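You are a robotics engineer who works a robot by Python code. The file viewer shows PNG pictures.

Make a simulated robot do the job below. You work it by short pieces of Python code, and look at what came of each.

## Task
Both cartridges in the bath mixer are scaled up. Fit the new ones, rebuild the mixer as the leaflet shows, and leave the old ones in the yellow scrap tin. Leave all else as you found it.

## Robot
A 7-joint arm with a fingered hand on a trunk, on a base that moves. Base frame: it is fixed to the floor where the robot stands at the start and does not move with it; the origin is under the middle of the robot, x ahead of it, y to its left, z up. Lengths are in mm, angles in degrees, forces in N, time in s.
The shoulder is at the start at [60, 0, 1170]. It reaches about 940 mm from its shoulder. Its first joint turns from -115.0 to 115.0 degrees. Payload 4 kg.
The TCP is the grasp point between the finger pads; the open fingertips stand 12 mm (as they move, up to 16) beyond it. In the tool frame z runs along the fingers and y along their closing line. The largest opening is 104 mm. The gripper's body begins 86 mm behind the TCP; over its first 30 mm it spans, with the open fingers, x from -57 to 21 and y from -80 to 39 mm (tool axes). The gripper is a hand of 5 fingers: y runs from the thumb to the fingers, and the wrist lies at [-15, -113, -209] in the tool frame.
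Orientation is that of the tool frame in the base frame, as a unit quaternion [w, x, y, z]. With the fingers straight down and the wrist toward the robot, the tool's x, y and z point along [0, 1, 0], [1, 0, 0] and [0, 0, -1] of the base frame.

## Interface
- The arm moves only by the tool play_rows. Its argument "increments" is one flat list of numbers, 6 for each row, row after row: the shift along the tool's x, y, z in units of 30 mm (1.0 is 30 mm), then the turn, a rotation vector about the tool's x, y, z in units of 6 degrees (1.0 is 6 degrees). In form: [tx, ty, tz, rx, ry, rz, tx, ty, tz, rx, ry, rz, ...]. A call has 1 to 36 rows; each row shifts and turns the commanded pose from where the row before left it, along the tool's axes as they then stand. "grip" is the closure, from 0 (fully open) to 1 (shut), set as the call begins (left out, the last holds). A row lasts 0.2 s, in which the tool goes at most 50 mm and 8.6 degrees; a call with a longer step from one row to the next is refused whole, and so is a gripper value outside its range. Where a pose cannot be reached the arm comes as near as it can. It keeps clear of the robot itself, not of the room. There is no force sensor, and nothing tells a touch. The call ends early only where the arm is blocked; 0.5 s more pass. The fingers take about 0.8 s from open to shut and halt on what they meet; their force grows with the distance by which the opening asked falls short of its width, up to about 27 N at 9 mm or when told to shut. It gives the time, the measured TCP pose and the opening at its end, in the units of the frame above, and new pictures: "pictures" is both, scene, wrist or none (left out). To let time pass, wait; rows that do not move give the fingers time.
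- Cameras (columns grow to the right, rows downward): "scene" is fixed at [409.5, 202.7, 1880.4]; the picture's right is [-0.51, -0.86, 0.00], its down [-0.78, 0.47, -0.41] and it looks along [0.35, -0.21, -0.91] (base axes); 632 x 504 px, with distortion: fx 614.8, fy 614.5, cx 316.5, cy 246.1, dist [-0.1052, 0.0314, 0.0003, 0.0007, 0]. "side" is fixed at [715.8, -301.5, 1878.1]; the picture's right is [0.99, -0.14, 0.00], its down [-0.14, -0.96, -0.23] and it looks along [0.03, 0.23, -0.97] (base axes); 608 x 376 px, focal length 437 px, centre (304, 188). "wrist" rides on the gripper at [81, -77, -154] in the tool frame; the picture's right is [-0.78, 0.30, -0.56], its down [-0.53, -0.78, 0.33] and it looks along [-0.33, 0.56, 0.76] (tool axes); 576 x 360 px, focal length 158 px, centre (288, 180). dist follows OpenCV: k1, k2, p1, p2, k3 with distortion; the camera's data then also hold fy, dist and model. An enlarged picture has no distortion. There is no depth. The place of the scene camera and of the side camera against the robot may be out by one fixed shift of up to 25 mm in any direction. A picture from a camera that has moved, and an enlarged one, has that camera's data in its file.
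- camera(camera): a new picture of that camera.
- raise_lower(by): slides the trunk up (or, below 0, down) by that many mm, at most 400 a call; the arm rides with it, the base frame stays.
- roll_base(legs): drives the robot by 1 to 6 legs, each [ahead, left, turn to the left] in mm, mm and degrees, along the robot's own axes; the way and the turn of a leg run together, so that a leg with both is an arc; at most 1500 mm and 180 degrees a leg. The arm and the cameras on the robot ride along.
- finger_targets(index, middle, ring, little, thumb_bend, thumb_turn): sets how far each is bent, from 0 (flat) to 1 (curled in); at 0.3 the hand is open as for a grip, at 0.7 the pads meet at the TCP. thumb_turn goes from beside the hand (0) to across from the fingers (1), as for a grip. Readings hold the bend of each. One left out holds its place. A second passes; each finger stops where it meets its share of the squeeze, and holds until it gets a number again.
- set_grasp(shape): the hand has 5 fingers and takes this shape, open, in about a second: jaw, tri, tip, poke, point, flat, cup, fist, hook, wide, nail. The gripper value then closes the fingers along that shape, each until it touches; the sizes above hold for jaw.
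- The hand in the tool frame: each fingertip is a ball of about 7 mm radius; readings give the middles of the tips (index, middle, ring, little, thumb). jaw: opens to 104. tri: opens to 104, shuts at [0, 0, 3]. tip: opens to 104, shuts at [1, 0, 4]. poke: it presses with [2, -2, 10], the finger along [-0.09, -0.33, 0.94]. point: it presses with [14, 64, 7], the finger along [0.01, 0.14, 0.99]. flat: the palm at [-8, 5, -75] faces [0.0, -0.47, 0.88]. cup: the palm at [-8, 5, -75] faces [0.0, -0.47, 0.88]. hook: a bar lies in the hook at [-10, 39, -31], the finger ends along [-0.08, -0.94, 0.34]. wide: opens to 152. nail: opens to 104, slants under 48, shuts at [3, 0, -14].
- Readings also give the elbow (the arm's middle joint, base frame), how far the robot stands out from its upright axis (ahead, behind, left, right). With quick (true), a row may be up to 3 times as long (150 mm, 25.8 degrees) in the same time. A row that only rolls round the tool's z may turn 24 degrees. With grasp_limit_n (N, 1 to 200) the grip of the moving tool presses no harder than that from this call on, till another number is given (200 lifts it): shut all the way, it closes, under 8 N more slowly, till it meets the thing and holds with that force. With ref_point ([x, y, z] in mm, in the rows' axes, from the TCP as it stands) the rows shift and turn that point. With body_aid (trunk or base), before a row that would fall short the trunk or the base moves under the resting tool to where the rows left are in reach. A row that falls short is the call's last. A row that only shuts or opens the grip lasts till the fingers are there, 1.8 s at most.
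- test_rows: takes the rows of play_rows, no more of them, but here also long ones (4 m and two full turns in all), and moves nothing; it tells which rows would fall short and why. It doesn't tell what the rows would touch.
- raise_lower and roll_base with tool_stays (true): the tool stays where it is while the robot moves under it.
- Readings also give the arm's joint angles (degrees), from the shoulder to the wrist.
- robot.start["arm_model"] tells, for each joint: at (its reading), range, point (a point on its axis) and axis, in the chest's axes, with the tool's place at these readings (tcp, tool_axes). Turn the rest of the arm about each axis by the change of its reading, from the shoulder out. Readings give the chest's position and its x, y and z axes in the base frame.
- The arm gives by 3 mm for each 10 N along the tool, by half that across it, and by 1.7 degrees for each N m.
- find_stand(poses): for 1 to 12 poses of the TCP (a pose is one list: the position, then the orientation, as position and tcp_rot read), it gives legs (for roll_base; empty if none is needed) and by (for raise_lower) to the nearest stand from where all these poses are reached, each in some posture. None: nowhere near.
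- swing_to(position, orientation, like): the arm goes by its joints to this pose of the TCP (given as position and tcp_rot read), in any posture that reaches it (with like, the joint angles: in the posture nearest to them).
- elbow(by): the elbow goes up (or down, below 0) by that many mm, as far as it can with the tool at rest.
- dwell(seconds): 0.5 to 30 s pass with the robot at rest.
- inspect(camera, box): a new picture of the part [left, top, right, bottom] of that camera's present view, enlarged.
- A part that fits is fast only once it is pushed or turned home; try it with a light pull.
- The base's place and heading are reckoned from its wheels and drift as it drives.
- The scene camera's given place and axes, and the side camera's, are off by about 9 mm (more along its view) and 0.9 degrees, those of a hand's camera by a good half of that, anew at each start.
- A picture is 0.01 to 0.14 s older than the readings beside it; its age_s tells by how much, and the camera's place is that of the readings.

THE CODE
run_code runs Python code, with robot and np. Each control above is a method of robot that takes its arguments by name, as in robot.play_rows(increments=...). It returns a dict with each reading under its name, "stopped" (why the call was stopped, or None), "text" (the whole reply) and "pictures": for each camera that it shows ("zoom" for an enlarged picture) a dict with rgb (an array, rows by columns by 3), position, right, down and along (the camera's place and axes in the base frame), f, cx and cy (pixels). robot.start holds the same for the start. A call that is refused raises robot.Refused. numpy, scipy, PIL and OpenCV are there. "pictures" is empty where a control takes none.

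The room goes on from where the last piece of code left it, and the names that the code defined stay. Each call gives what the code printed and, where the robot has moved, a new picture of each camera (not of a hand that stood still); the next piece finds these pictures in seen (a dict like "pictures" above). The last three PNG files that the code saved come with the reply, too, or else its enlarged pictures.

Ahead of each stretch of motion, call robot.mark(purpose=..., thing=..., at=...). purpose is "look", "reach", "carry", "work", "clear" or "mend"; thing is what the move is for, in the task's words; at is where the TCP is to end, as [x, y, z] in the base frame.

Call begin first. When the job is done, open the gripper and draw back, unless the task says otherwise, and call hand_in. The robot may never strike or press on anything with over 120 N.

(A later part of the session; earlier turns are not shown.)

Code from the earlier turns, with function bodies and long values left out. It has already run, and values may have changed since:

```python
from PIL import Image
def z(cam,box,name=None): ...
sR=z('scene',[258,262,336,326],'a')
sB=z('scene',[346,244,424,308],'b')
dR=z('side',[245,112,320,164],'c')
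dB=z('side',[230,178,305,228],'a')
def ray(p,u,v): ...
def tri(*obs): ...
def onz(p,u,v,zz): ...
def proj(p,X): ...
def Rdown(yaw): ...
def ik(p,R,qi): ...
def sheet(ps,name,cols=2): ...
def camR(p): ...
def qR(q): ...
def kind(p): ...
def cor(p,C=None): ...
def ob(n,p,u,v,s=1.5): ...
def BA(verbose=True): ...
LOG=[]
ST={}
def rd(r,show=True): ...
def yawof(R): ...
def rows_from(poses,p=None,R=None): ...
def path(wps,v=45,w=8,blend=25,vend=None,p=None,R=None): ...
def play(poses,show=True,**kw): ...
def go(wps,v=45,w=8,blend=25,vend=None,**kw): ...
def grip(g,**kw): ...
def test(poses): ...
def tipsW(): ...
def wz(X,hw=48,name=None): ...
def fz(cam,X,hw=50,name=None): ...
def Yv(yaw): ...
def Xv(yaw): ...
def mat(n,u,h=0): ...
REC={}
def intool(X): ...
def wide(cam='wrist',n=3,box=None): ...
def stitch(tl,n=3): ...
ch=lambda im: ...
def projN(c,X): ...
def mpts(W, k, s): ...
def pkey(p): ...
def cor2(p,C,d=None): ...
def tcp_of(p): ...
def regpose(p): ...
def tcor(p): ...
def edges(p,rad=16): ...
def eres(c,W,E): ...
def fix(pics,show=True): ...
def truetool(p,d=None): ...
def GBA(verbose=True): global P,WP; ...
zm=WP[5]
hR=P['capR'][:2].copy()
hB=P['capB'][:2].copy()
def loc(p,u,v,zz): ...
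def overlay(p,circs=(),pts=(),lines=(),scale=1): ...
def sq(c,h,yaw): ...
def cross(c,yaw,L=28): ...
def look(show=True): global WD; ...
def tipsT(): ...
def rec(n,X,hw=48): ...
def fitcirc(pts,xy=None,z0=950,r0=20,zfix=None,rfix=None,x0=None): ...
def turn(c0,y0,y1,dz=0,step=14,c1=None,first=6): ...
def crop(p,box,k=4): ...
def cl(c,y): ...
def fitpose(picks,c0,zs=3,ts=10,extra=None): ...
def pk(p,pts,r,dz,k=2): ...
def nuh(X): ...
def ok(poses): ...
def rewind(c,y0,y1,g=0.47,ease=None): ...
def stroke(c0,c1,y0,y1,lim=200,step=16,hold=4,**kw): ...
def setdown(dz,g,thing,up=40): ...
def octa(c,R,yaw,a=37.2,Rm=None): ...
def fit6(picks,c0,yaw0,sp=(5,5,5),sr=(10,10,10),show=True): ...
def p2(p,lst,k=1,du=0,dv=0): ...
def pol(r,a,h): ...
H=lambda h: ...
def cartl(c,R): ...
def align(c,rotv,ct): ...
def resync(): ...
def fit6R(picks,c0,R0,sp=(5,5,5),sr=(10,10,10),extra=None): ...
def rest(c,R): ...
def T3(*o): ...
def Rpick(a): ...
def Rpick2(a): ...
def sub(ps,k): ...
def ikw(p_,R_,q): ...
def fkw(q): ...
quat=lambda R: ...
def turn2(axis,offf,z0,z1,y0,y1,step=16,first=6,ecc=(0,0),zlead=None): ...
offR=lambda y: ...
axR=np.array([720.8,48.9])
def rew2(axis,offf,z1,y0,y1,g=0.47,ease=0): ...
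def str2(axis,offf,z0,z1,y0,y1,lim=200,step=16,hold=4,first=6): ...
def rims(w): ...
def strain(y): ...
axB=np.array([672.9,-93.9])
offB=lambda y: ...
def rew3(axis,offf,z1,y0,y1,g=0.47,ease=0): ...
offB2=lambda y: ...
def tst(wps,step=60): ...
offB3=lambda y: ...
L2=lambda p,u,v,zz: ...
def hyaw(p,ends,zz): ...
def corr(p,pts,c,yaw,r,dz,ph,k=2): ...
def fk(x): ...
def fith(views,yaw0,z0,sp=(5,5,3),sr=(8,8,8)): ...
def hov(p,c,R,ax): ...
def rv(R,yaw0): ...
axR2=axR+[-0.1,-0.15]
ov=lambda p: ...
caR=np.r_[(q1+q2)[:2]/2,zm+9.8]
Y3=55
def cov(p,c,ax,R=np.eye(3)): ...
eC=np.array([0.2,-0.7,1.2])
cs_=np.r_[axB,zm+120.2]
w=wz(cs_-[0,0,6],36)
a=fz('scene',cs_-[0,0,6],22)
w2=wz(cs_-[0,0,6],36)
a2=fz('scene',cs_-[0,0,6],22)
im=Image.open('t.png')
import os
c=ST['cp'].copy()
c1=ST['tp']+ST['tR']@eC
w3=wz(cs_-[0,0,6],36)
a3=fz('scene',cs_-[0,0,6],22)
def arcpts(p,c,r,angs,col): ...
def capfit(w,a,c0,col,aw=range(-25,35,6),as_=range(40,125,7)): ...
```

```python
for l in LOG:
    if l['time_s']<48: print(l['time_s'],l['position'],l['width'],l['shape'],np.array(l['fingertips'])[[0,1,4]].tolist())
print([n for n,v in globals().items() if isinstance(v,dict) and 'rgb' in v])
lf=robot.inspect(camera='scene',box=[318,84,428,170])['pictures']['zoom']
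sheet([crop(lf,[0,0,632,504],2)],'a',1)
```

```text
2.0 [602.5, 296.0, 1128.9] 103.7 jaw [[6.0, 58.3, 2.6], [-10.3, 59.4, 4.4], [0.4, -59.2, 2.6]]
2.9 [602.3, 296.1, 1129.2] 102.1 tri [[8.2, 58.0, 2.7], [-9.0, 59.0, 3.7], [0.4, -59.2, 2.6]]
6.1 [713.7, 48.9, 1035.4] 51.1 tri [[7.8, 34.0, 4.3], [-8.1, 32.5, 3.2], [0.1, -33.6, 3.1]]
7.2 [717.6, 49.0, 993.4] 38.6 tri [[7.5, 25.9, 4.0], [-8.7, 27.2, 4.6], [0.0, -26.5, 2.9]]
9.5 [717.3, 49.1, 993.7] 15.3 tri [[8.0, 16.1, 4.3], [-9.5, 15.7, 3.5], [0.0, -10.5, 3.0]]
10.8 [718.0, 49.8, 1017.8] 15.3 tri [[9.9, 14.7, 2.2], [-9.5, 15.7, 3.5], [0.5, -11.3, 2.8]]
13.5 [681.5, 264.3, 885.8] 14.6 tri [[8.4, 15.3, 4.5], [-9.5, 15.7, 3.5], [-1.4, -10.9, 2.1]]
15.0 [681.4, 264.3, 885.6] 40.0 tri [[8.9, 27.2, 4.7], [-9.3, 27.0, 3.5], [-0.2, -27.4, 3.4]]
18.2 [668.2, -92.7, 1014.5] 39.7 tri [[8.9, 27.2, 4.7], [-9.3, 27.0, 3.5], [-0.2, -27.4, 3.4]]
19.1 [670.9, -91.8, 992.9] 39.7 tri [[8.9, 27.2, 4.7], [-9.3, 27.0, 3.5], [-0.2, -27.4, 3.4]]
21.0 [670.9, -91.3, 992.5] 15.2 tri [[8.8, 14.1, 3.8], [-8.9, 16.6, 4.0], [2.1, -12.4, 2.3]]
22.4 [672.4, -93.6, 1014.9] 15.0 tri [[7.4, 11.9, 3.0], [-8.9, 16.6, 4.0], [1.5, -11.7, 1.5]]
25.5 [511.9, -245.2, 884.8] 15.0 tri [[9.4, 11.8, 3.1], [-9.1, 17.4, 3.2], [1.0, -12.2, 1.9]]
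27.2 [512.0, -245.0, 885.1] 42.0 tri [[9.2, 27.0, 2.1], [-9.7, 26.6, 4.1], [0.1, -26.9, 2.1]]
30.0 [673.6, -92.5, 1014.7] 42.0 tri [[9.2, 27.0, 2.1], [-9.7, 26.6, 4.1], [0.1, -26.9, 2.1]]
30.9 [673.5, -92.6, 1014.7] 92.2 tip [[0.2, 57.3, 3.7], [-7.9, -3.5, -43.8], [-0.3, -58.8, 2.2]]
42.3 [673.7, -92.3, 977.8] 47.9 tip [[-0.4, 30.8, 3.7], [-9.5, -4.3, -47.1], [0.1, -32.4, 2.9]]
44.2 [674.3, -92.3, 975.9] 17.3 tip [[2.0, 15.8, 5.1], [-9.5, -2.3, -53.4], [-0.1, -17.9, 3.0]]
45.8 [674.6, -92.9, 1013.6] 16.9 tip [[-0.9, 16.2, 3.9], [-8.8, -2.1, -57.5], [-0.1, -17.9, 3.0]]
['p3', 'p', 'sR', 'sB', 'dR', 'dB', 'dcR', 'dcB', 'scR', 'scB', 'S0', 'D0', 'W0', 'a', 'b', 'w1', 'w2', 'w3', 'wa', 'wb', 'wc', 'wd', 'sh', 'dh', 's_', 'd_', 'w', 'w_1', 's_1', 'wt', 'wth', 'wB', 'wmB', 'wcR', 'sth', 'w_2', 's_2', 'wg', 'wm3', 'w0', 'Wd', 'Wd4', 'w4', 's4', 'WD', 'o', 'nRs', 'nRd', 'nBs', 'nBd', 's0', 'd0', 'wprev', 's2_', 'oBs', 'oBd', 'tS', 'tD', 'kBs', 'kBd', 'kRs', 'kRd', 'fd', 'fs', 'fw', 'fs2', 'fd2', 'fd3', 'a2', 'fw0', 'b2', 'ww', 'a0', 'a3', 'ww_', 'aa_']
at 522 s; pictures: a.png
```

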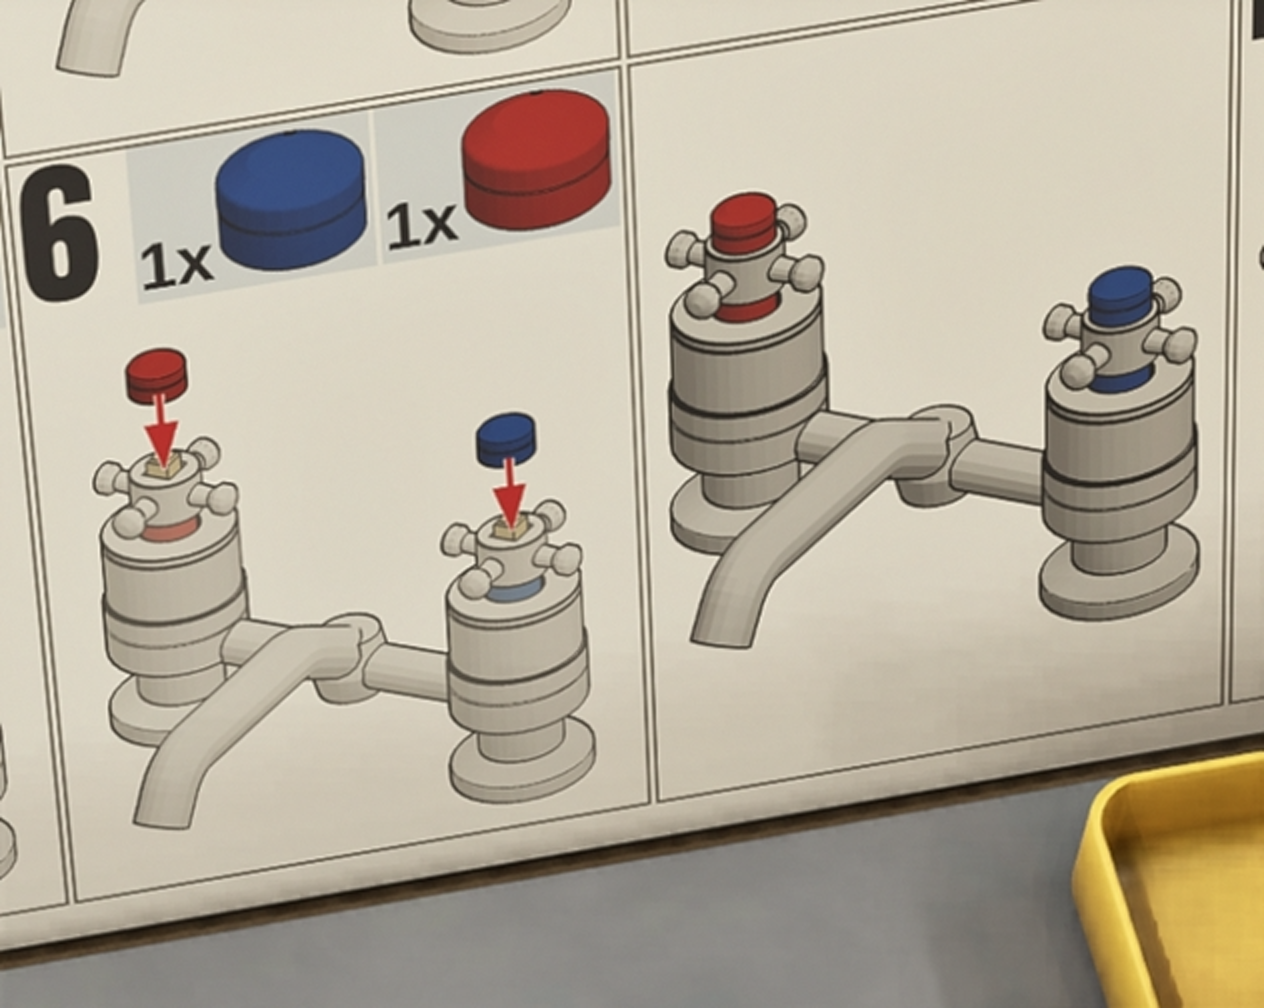

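```python
c=ST['cp']+[-0.2,-0.2,0]
play([(c-[0,0,d],ST['cR']) for d in (2.5,4.6,4.6)],grip=1.0,grasp_limit_n=10)
robot.mark(purpose='clear',thing='blue cap',at=[674.6,-93.6,1025])
c=ST['cp']+[0,0,2.6]
play([(c,ST['cR'])]*3,grip=0.58,show=False)
robot.mark(purpose='reach',thing='red cap',at=[caR[0],caR[1],zm+11.5])
tgt=np.array([caR[0],caR[1],zm+31])+[2.0,0.0,1]
ps=path([([c[0],c[1],1036],None),([690,120,1030],None),([tgt[0],tgt[1]-14,965],None),(tgt,None)],v=44,w=8,blend=30)
ok(ps);play(ps)
look()
w=wz(caR,36)
sheet([overlay(w,[(caR,10.3),(caR-[0,0,9.8],10.5)],[caR],scale=2)],'a',1)
a2=fz('scene',np.r_[axB,zm+95],42);b2=fz('side',np.r_[axB,zm+95],42)
sheet([a2,b2,sB,dB],'b',2)
```

```text
t 522.7 stop None p [674.8 -92.5 994.8] yaw 55.2 tilt [ 0.22 -0.07] w 15.0 cmd [674.61 -93.65 990.86]
  tips [[-0.5, 13.8, 4.7], [-7.7, -1.9, -59.3], [-25.3, -4.4, -66.3], [-37.0, -6.6, -71.2], [0.6, -16.0, 3.0]] bend [0.64, 1.0, 1.0, 1.0, 0.63, 1.0]
  q [60.3, 71.1, 76.3, 91.7, 142.0, -54.0, 118.6] elbow [284.5, -242.4, 1282.9] chest [164.4, 99.3, 1172.0]
t 528.1 stop None p [685.3 263.4 902.3] yaw 55.4 tilt [-0.22  0.07] w 43.5 cmd [686.18 264.08 904.16]
  tips [[0.2, 29.1, 3.7], [-8.2, -3.2, -48.2], [-24.4, -7.2, -56.1], [-36.9, -9.2, -61.8], [0.2, -30.4, 2.7]] bend [0.52, 0.93, 0.95, 0.96, 0.53, 1.0]
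  q [4.4, 55.6, 43.7, 105.8, 136.2, -6.5, 165.8] elbow [486.8, -28.8, 1370.5] chest [164.5, 101.1, 1170.3]
fix [-0.61 -0.3  -0.04 -0.01 -0.03 -0.06] sd [0.39 0.94 1.38 0.27 0.22 0.08] n [43  8  0 40  0  0  0  0] med 0.08644361665555476
true [684.77 263.48 902.14] cmd-true [1.41 0.6  2.02] yaw 55.52 tilt [-0.07 -0.08]
at 528 s; pictures: scene, wrist, side, a.png, b.png
```

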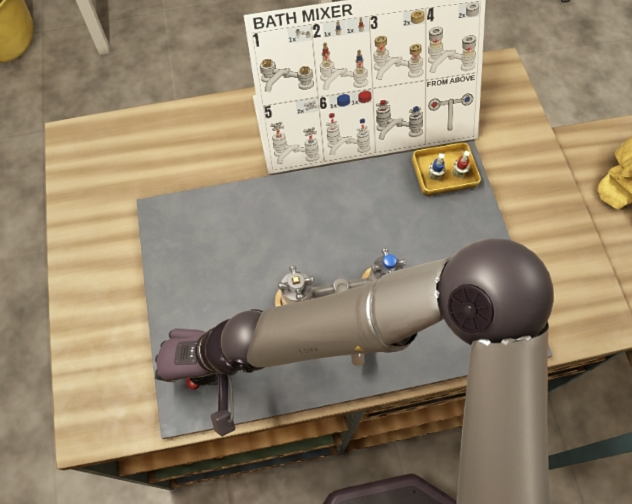

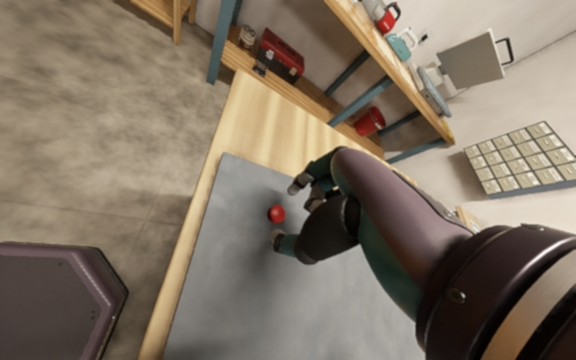

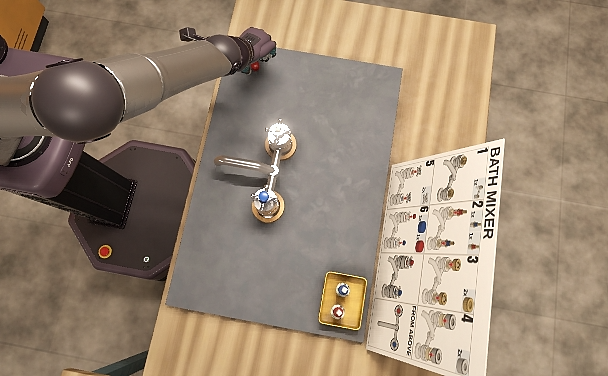

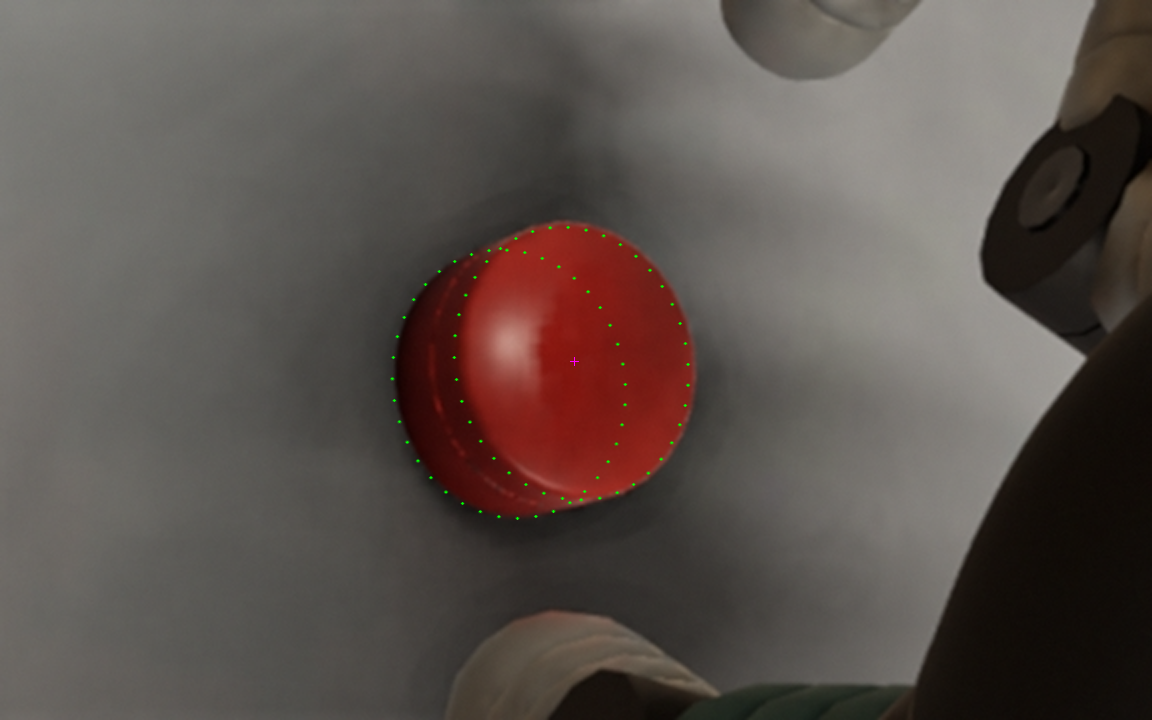

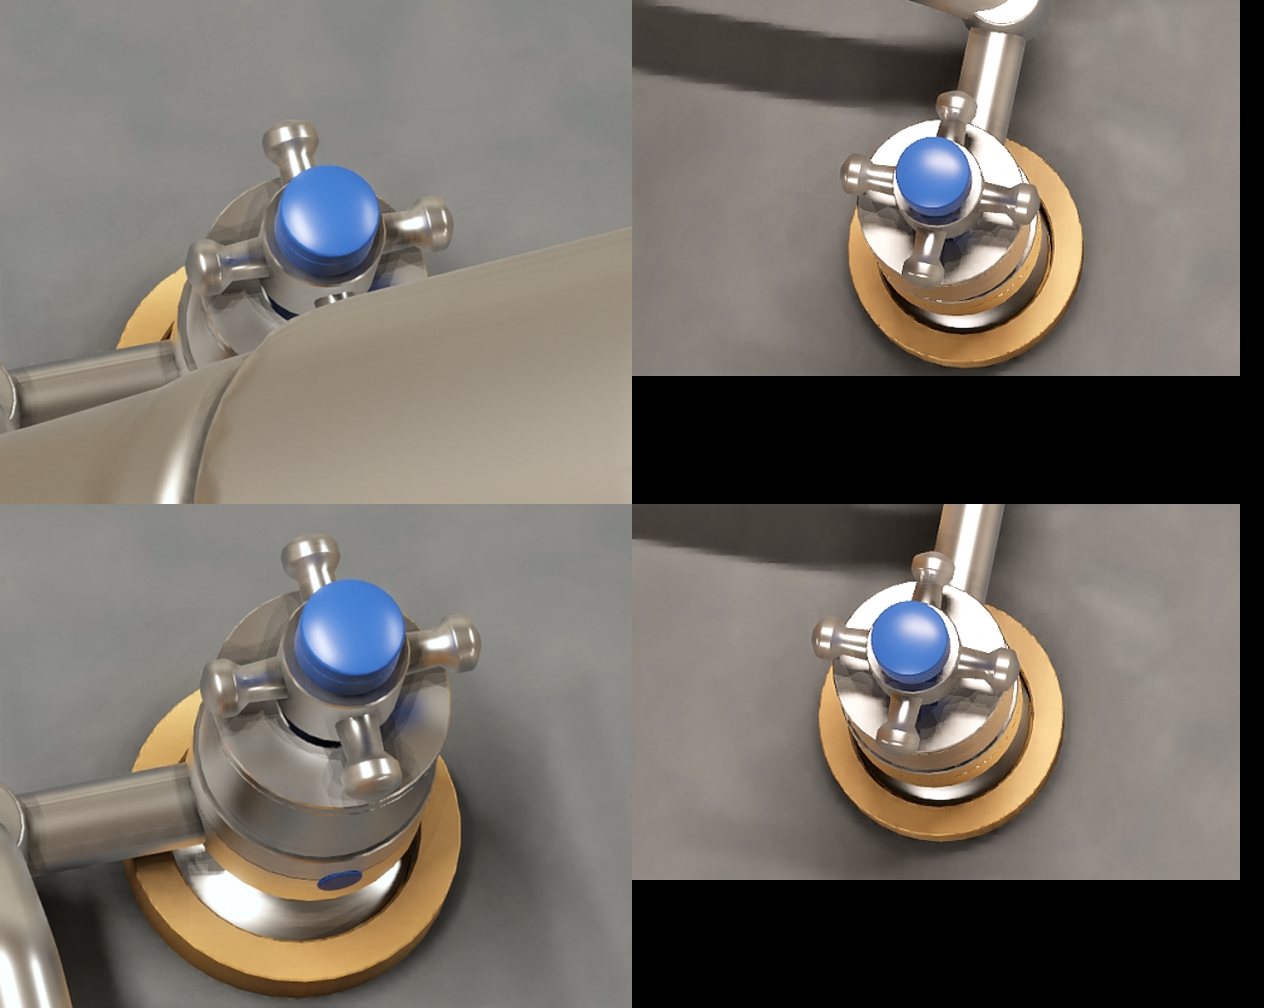

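```python
off=ST['cp']-ST['tp'];off[2]=1.7
cr=loc(w,579/2,358/2,zm+9.8);print(cr)
gp=np.r_[cr[:2],zm+11.8]+Yv(Y3)*0.9+off
ps=path([(np.r_[gp[:2],gp[2]+11],None),(gp,None)],v=10,blend=4,vend=7);ok(ps);play(ps,grip=0.62)
look()
w0=wz(caR,36);a0=fz('scene',caR,20);b0=fz('side',caR,18)
print('cap in tool',ST['tR'].T@(caR-ST['tp']))
T=list(tipsT()[[0,4]])
sheet([overlay(w0,[(caR,10.3),(caR-[0,0,9.8],10.5)],[caR]+T),overlay(a0,[(caR,10.3)],T),overlay(b0,[(caR,10.3)],T)],'a',2)
```

```text
[684.69 264.17 881.96]
t 528.9 stop None p [685.3 265.9 884.6] yaw 55.3 tilt [0.03 0.11] w 40.5 cmd [686.61 265.5  885.66]
  tips [[0.0, 26.0, 3.7], [-8.2, -3.2, -48.2], [-24.8, -7.2, -54.4], [-36.9, -9.2, -61.8], [0.4, -28.0, 2.6]] bend [0.55, 0.93, 0.95, 0.96, 0.54, 1.0]
  q [2.1, 57.3, 40.7, 105.1, 135.8, -3.9, 166.0] elbow [495.6, -24.3, 1360.2] chest [164.6, 101.1, 1170.3]
fix [ 0.17 -0.58  0.04 -0.02 -0.05 -0.09] sd [0.47 0.99 1.41 0.27 0.22 0.08] n [41  2  0 36  0  0  0  0] med 0.0885492043873741
true [684.88 265.   884.14] cmd-true [1.74 0.5  1.52] yaw 55.49 tilt [-0.16 -0.08]
cap in tool [ 0.05 -1.15  2.18]
at 529 s; pictures: scene, wrist, side, a.png
```

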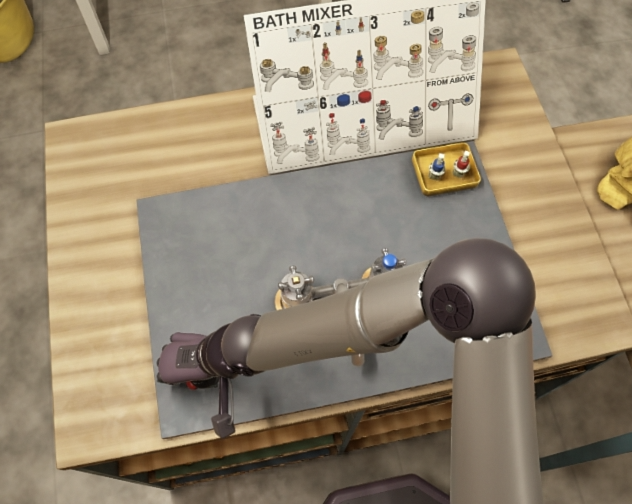

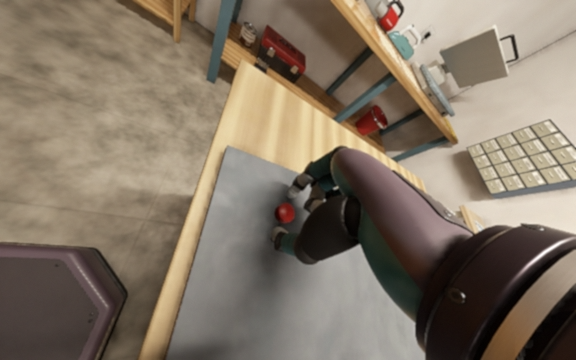

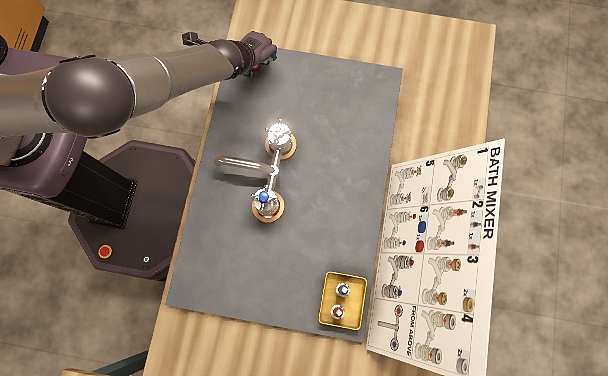

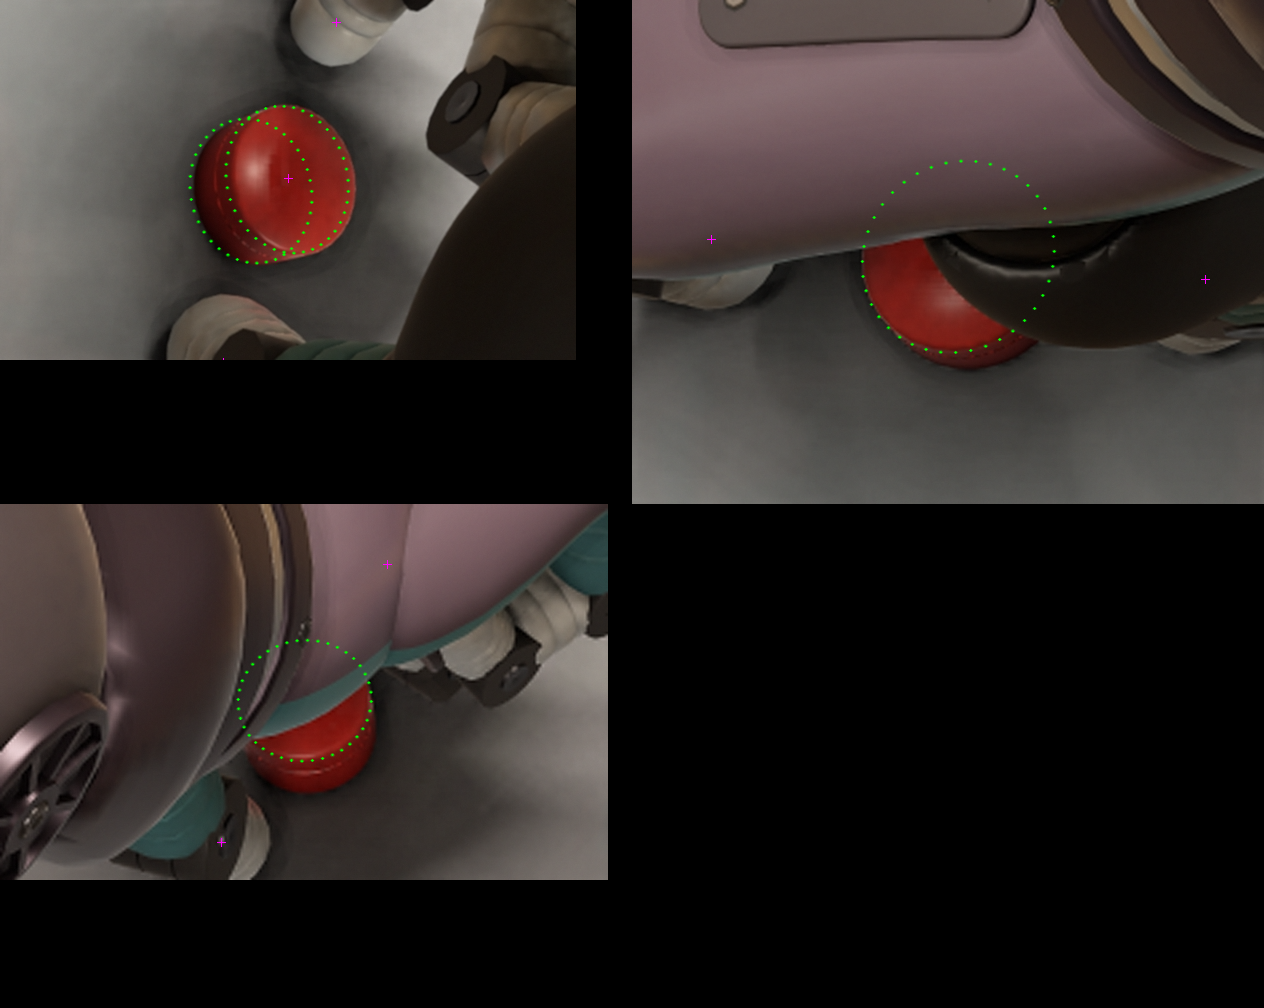

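```python
play([(ST['cp'],ST['cR'])]*4,grip=1.0,grasp_limit_n=7)
T=np.array(ST['r']['fingertips'])
assert abs(T[0,0])<2.5 and abs(T[4,0])<2.5 and 14<ST['r']['width']<21
robot.mark(purpose='carry',thing='red cap',at=[axR[0],axR[1],zm+122])
eC=np.array([0.0,-0.9,1.2])
tp=np.r_[axR2,zm+131.0]-np.r_[(Rdown(Y3)@eC)[:2],0]
cp=tp+[1.9,0.0,0.8]
c=ST['cp'].copy()
ps=path([(c+[0,0,40],None),([cp[0]-12,cp[1]+62,1020],None),(cp+[0,0,9],None),(cp,None)],v=30,w=6,blend=30,vend=7)
ok(ps);play(ps)
look()
c1=ST['tp']+ST['tR']@eC;print(c1,c1[2]-zm)
w=wz(c1-[0,0,8],36);a=fz('scene',c1-[0,0,8],22)
sheet([cov(w,c1,axR2)],'a',1);sheet([cov(a,c1,axR2)],'b',1)
```

```text
t 530.4 stop None p [685.  265.9 884.6] yaw 55.3 tilt [0.03 0.11] w 19.6 cmd [686.61 265.5  885.66]
  tips [[1.2, 15.3, 3.3], [-8.1, -2.7, -49.0], [-25.0, -6.5, -57.4], [-35.5, -8.2, -62.7], [-0.1, -15.8, 3.4]] bend [0.64, 0.94, 0.96, 0.97, 0.63, 1.0]
  q [2.1, 57.3, 40.7, 105.1, 135.7, -3.9, 166.0] elbow [495.6, -24.3, 1360.2] chest [164.6, 101.1, 1170.3]
t 533.8 stop None p [ 723.1   50.4 1002.9] yaw 55.3 tilt [0.03 0.11] w 17.8 cmd [ 723.12   49.49 1003.96]
  tips [[0.9, 14.6, 3.6], [-7.5, -1.6, -59.3], [-25.5, -4.1, -65.8], [-37.7, -5.8, -70.4], [1.3, -14.6, 4.0]] bend [0.63, 1.0, 1.0, 1.0, 0.64, 1.0]
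  q [43.3, 64.2, 72.4, 95.9, 141.9, -41.4, 135.2] elbow [371.4, -198.3, 1324.2] chest [164.9, 100.3, 1171.0]
fix [-0.08 -0.79  0.47  0.05 -0.07 -0.02] sd [0.21 0.29 0.2  0.06 0.06 0.03] n [ 94  10   0 147   4   4  23  18] med 0.10867741541233475
true [ 721.27   49.05 1002.87] cmd-true [1.84 0.44 1.1 ] yaw 55.55 tilt [ 0.02 -0.07]
[ 720.77   48.31 1001.66] 129.4993613112665
at 534 s; pictures: scene, wrist, side, a.png, b.png
```

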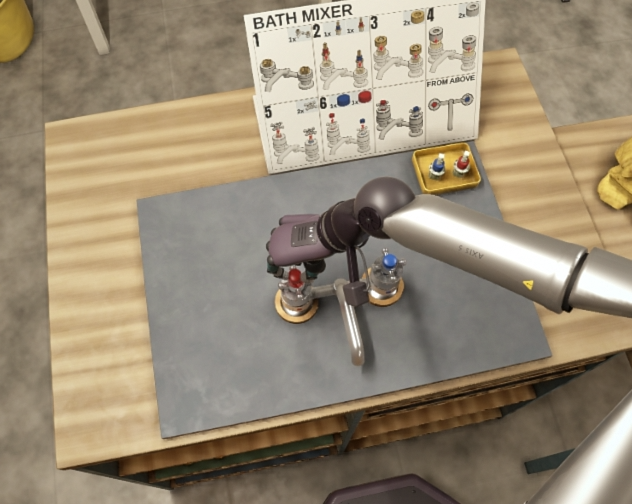

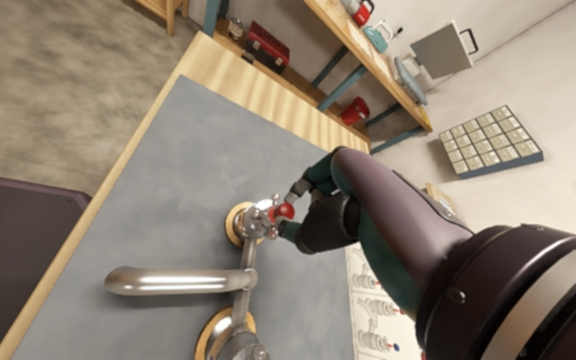

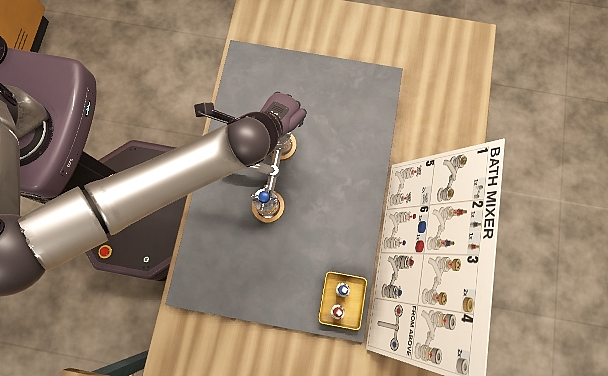

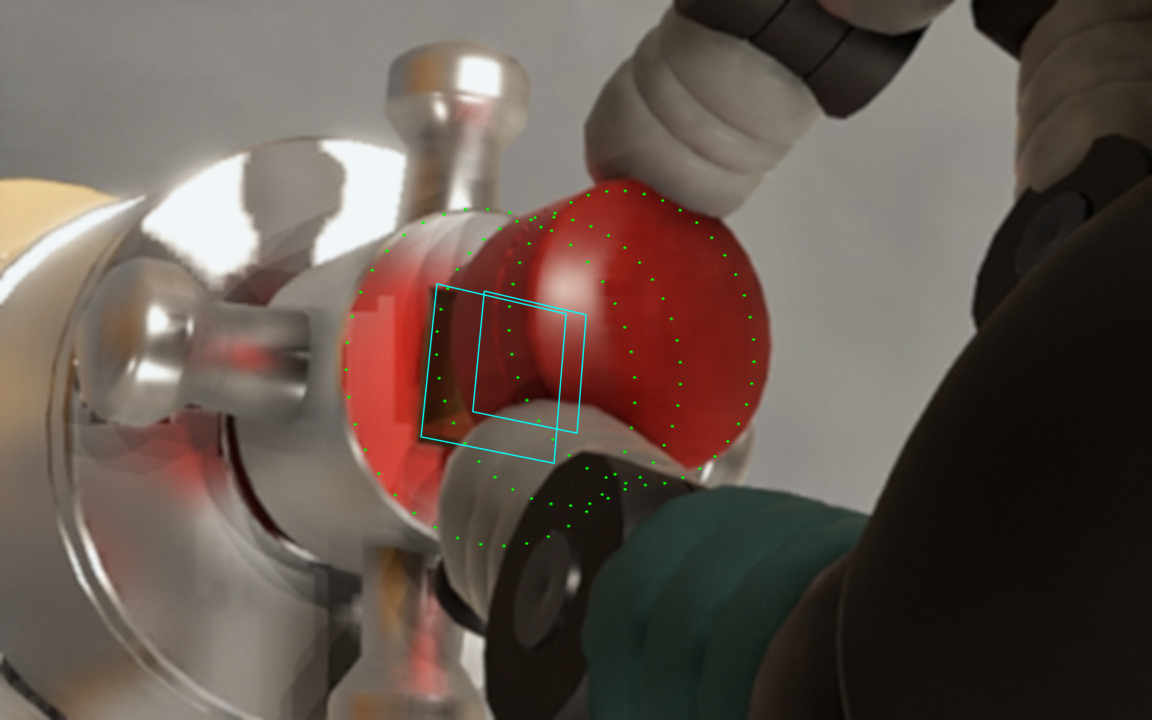

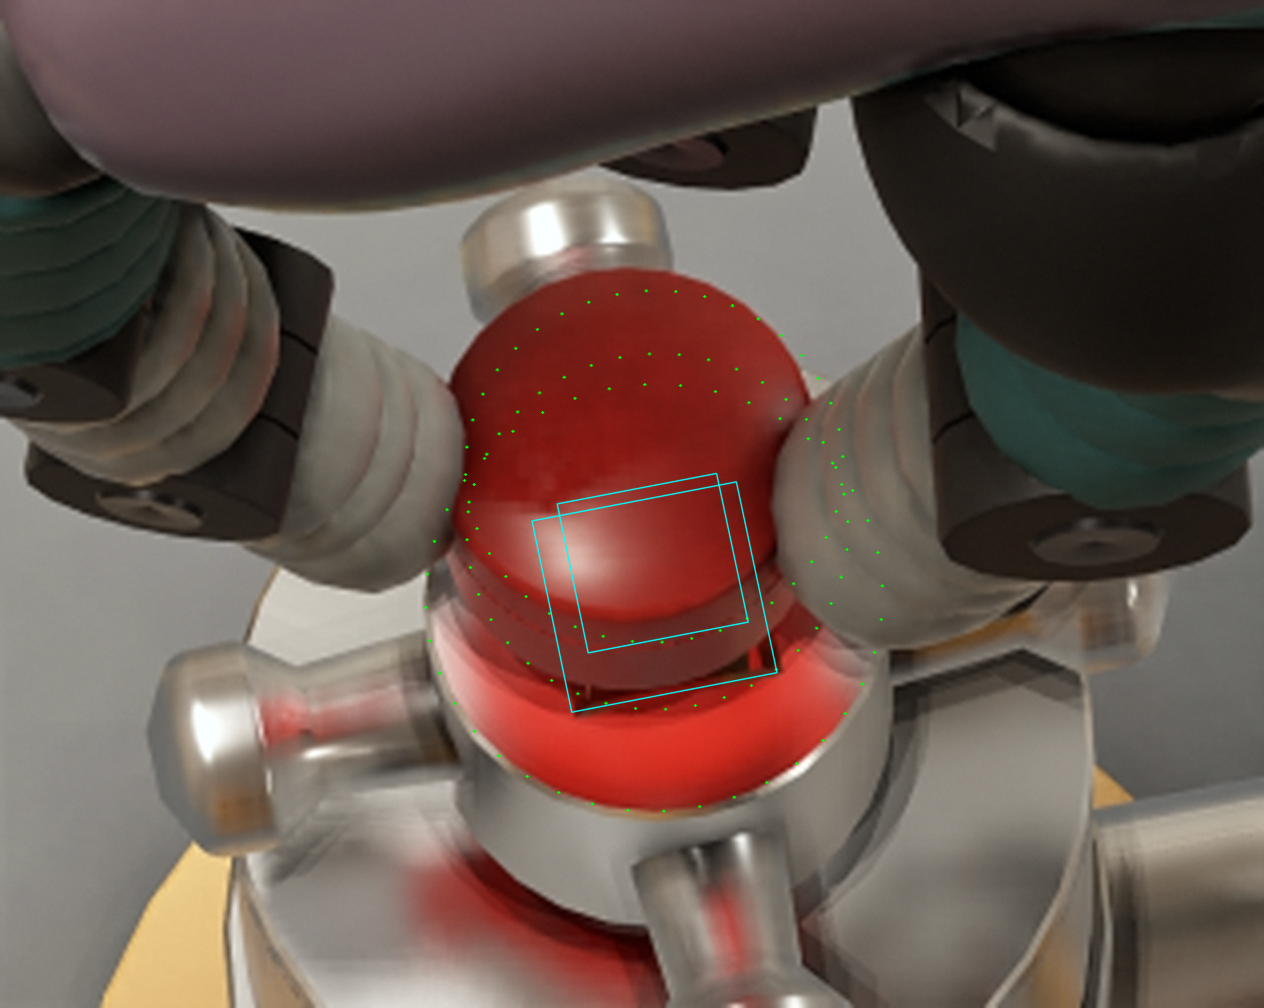

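```python
cC=capfit(w,a,c1+[0.8,0.8,0],'r',aw=range(-25,40,6),as_=range(35,150,7))
```

```text
centre [ 722.8    48.89 1000.84] h 128.7 in tool [-1.34  0.73  2.03] tilt [0. 0.] axis in tool (deg) [-0.05  0.06] sd [0.17 0.1  0.28 0.1  0.1 ] res [-0.03 -0.02  0.   -0.   -0.    0.   -0.04  0.02 -0.01  0.01  0.04 -0.03
  0.03 -0.01  0.04  0.   -0.01 -0.02 -0.01  0.07 -0.03  0.06 -0.01  0.01
 -0.   -0.02  0.01 -0.04]
at 534 s; pictures: none, as the robot has not moved
```

```python
eC=ST['tR'].T@(cC-ST['tp'])
c=ST['cp']+[-2.0,-0.1,0]
ps=[(c-[0,0,d],ST['cR']) for d in (0.3,1.5,3.5,5.5,7.5,8.8,8.8)];ok(ps);play(ps,grip=1.0,grasp_limit_n=10)
look()
c1=ST['tp']+ST['tR']@eC;print(c1,c1[2]-zm)
cs_=np.r_[axR2,zm+120.6]
w=wz(cs_-[0,0,6],36);a=fz('scene',cs_-[0,0,6],22)
capfit(w,a,c1,'r',aw=range(-25,40,6),as_=range(40,140,7))
sheet([cov(w,cs_,axR2)],'a',1);sheet([cov(a,cs_,axR2)],'b',1)
```

```text
t 535.3 stop None p [719.4  48.9 993.7] yaw 55.3 tilt [0.03 0.11] w 18.0 cmd [721.12  49.39 995.16]
  tips [[0.9, 14.6, 3.6], [-7.5, -1.6, -59.3], [-25.5, -4.1, -65.8], [-37.7, -5.8, -70.4], [0.5, -14.7, 1.9]] bend [0.64, 1.0, 1.0, 1.0, 0.64, 1.0]
  q [43.4, 64.8, 71.6, 96.4, 141.4, -40.5, 135.0] elbow [370.1, -197.9, 1318.3] chest [164.9, 100.3, 1171.0]
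fix [-0.49 -1.68  0.36  0.03  0.03 -0.07] sd [0.2  0.28 0.19 0.06 0.06 0.03] n [ 94  10   0 143   4   4  23  17] med 0.11423527716308673
true [719.41  48.89 994.46] cmd-true [1.7 0.5 0.7] yaw 55.58 tilt [ 0.04 -0.08]
[720.94  48.74 992.43] 120.26944929307228
centre [720.77  48.79 992.96] h 120.8 in tool [-1.18  0.68  1.5 ] tilt [0. 0.] axis in tool (deg) [-0.04  0.07] sd [0.19 0.11 0.3  0.1  0.1 ] res [ 0.    0.03  0.02 -0.02 -0.05  0.01 -0.02 -0.    0.02 -0.    0.03  0.04
  0.02  0.06  0.03 -0.01 -0.   -0.02 -0.02 -0.16 -0.03 -0.03  0.03  0.05
  0.08  0.03]
at 535 s; pictures: scene, wrist, side, a.png, b.png
```

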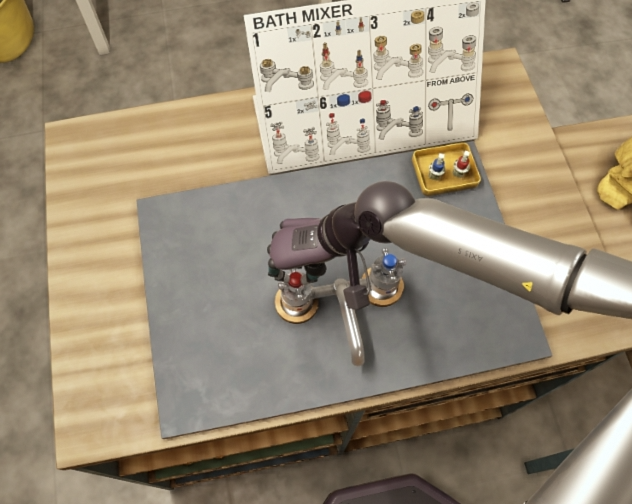

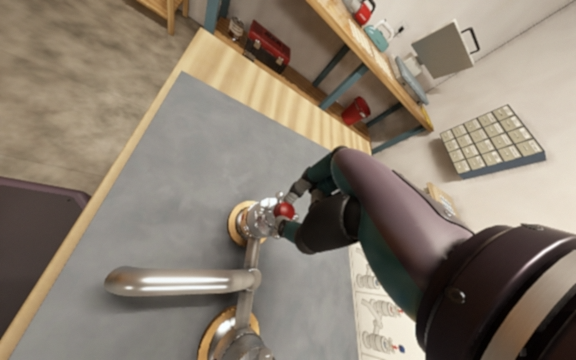

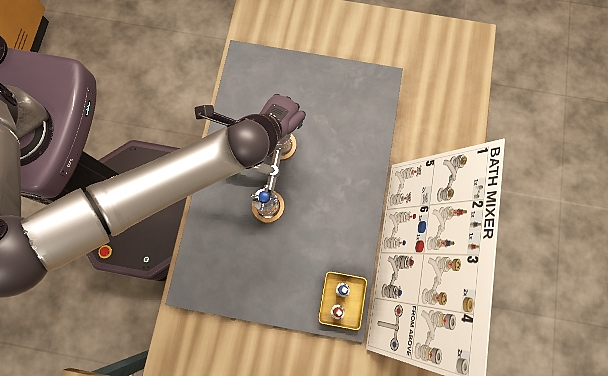

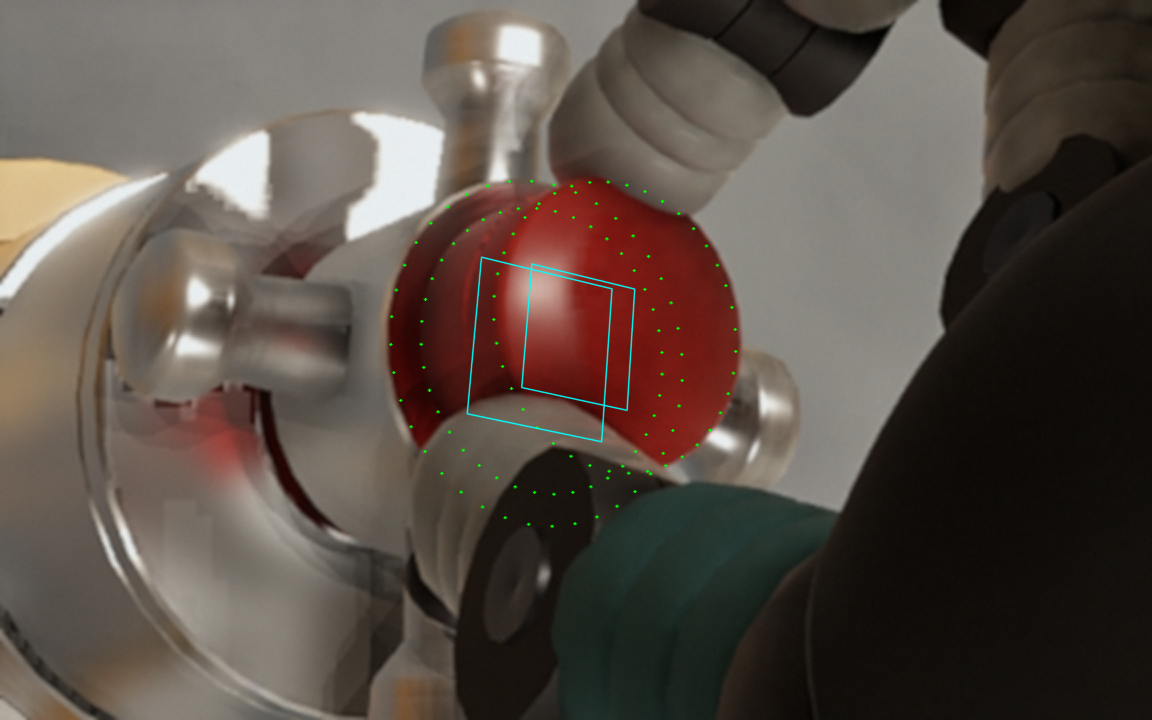

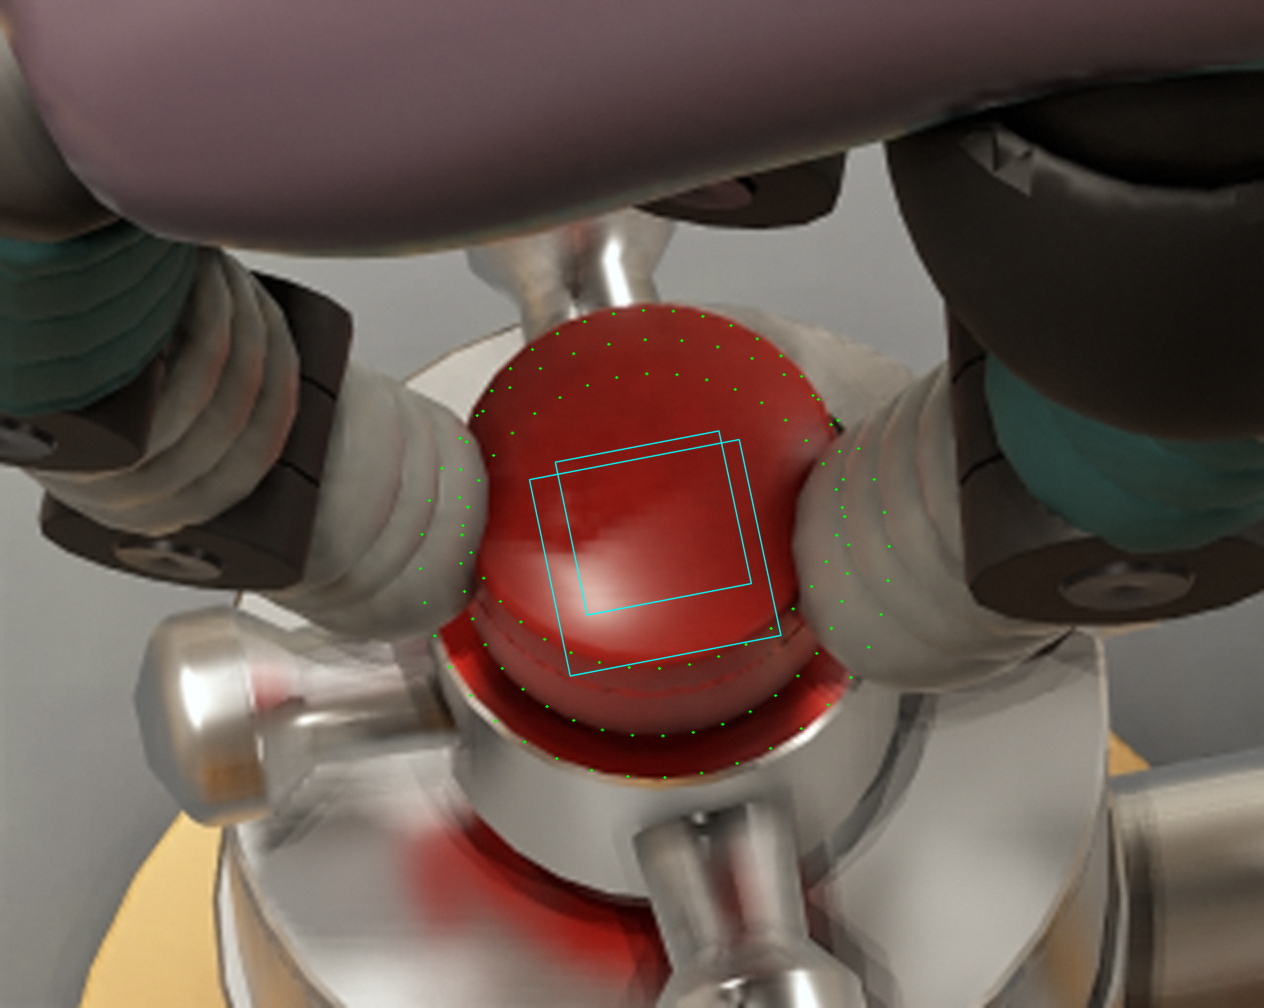

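```python
robot.mark(purpose='work',thing='red cap',at=[719.4,48.9,993.6])
c=ST['cp'].copy()
play([(c-[0,0,d],ST['cR']) for d in (1,2.8,4.4,4.4,4.4)],grip=1.0,grasp_limit_n=14)
look()
w2=wz(cs_-[0,0,6],36);a2=fz('scene',cs_-[0,0,6],22)
capfit(w2,a2,cs_,'r',aw=range(-25,40,6),as_=range(40,140,7))
def arc2(p,c,angs,col):
    from scipy.ndimage import map_coordinates
    im=p['rgb'].astype(float);m=(im[...,2]-im[...,0])/(im.sum(2)+30);m=m if col=='b' else -m
    u0=proj(tcor(p),c);out=[]
    for an in angs:
        d=np.array([np.cos(np.radians(an)),-np.sin(np.radians(an))])
        E=np.array([proj(tcor(p),c+10.4*np.array([np.cos(x),np.sin(x),0])) for x in np.linspace(0,6.283,90)])-u0
        r0=(E@d).max();t=np.arange(.8*r0,1.22*r0,.1)
        v=map_coordinates(m,[u0[1]-.5+d[1]*t,u0[0]-.5+d[0]*t],order=1);th=(np.median(v[:len(t)//5])+v[-1])/2
        out.append(tuple(u0-.5+d*t[np.argmax(v<th)]))
    return out
def capfix(s,d,c0,col):
    return fitpose([(s,u,v,10.4,0) for u,v in arc2(s,c0,range(30,150,8),col)]+[(d,u,v,10.4,0) for u,v in arc2(d,c0,range(50,170,8),col)],c0,zs=10,ts=.1)[0]
print('as found');capfix(sR,dR,np.r_[hR[:2],zm+121],'r');capfix(sB,dB,np.r_[hB[:2],zm+121],'b')
print('now blue');capfix(fz('scene',np.r_[axB,zm+110],42),fz('side',np.r_[axB,zm+110],40),np.r_[axB,zm+121],'b')
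sheet([cov(a2,cs_,axR2)],'b',1)
```

```text
t 536.4 stop None p [720.2  50.2 992.4] yaw 55.3 tilt [ 0.22 -0.07] w 17.1 cmd [721.12  49.39 990.76]
  tips [[0.2, 13.7, 4.0], [-7.5, -1.6, -59.3], [-25.5, -4.1, -65.8], [-37.7, -5.8, -70.4], [0.5, -14.7, 1.9]] bend [0.64, 1.0, 1.0, 1.0, 0.64, 1.0]
  q [43.2, 65.0, 71.4, 96.3, 141.2, -40.2, 134.9] elbow [368.9, -197.5, 1317.1] chest [164.3, 99.9, 1171.5]
fix [-1.14  0.02  0.19  0.07  0.06 -0.06] sd [0.2  0.28 0.19 0.06 0.06 0.03] n [ 94  11   0 143   6   4  23  17] med 0.11121233391877036
true [719.61  49.1  993.  ] cmd-true [ 1.51  0.29 -2.24] yaw 55.54 tilt [ 0.08 -0.21]
centre [721.22  48.54 992.85] h 120.7 in tool [-1.65  0.45  0.16] tilt [0. 0.] axis in tool (deg) [-0.13  0.18] sd [0.18 0.1  0.28 0.1  0.1 ] res [-0.05 -0.04  0.03 -0.03 -0.03  0.01 -0.03  0.02 -0.02  0.04  0.05  0.03
  0.01  0.06  0.04 -0.03 -0.02 -0.03  0.04 -0.08  0.02  0.02  0.04 -0.01
  0.02 -0.  ]
as found
centre [720.91  48.94 993.46] h 121.3 in tool [-1.16  0.61 -0.45] tilt [0. 0.] axis in tool (deg) [-0.13  0.18] sd [0.09 0.07 0.17 0.1  0.1 ] res [-0.13 -0.08 -0.04  0.    0.07 -0.04  0.03  0.02  0.01  0.03 -0.12  0.05
  0.22  0.12  0.15 -0.23 -0.34 -0.3  -0.08  0.08 -0.   -0.    0.12  0.13
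  0.19  0.27 -0.05 -0.12 -0.15 -0.08]
centre [673.48 -93.71 993.44] h 121.3 in tool [ -42.78 -143.85   -0.79] tilt [ 0. -0.] axis in tool (deg) [-0.13  0.18] sd [0.09 0.06 0.17 0.1  0.1 ] res [-0.16 -0.12 -0.14 -0.08 -0.04 -0.04  0.04  0.03  0.1   0.11  0.15  0.09
  0.09  0.11  0.3  -0.21 -0.26 -0.07 -0.07  0.01 -0.16 -0.2   0.01 -0.06
 -0.03  0.06  0.09  0.08  0.21  0.17]
now blue
centre [672.86 -93.69 993.57] h 121.4 in tool [ -42.25 -144.18   -0.92] tilt [ 0. -0.] axis in tool (deg) [-0.13  0.18] sd [0.08 0.06 0.17 0.1  0.1 ] res [-0.09 -0.1  -0.05 -0.08 -0.02 -0.03  0.02  0.03  0.03  0.08  0.1   0.01
  0.08  0.07  0.24 -0.03 -0.08 -0.18 -0.01  0.   -0.14 -0.12 -0.05 -0.02
 -0.02 -0.01  0.08  0.07  0.11  0.19]
at 536 s; pictures: scene, wrist, side, b.png
```

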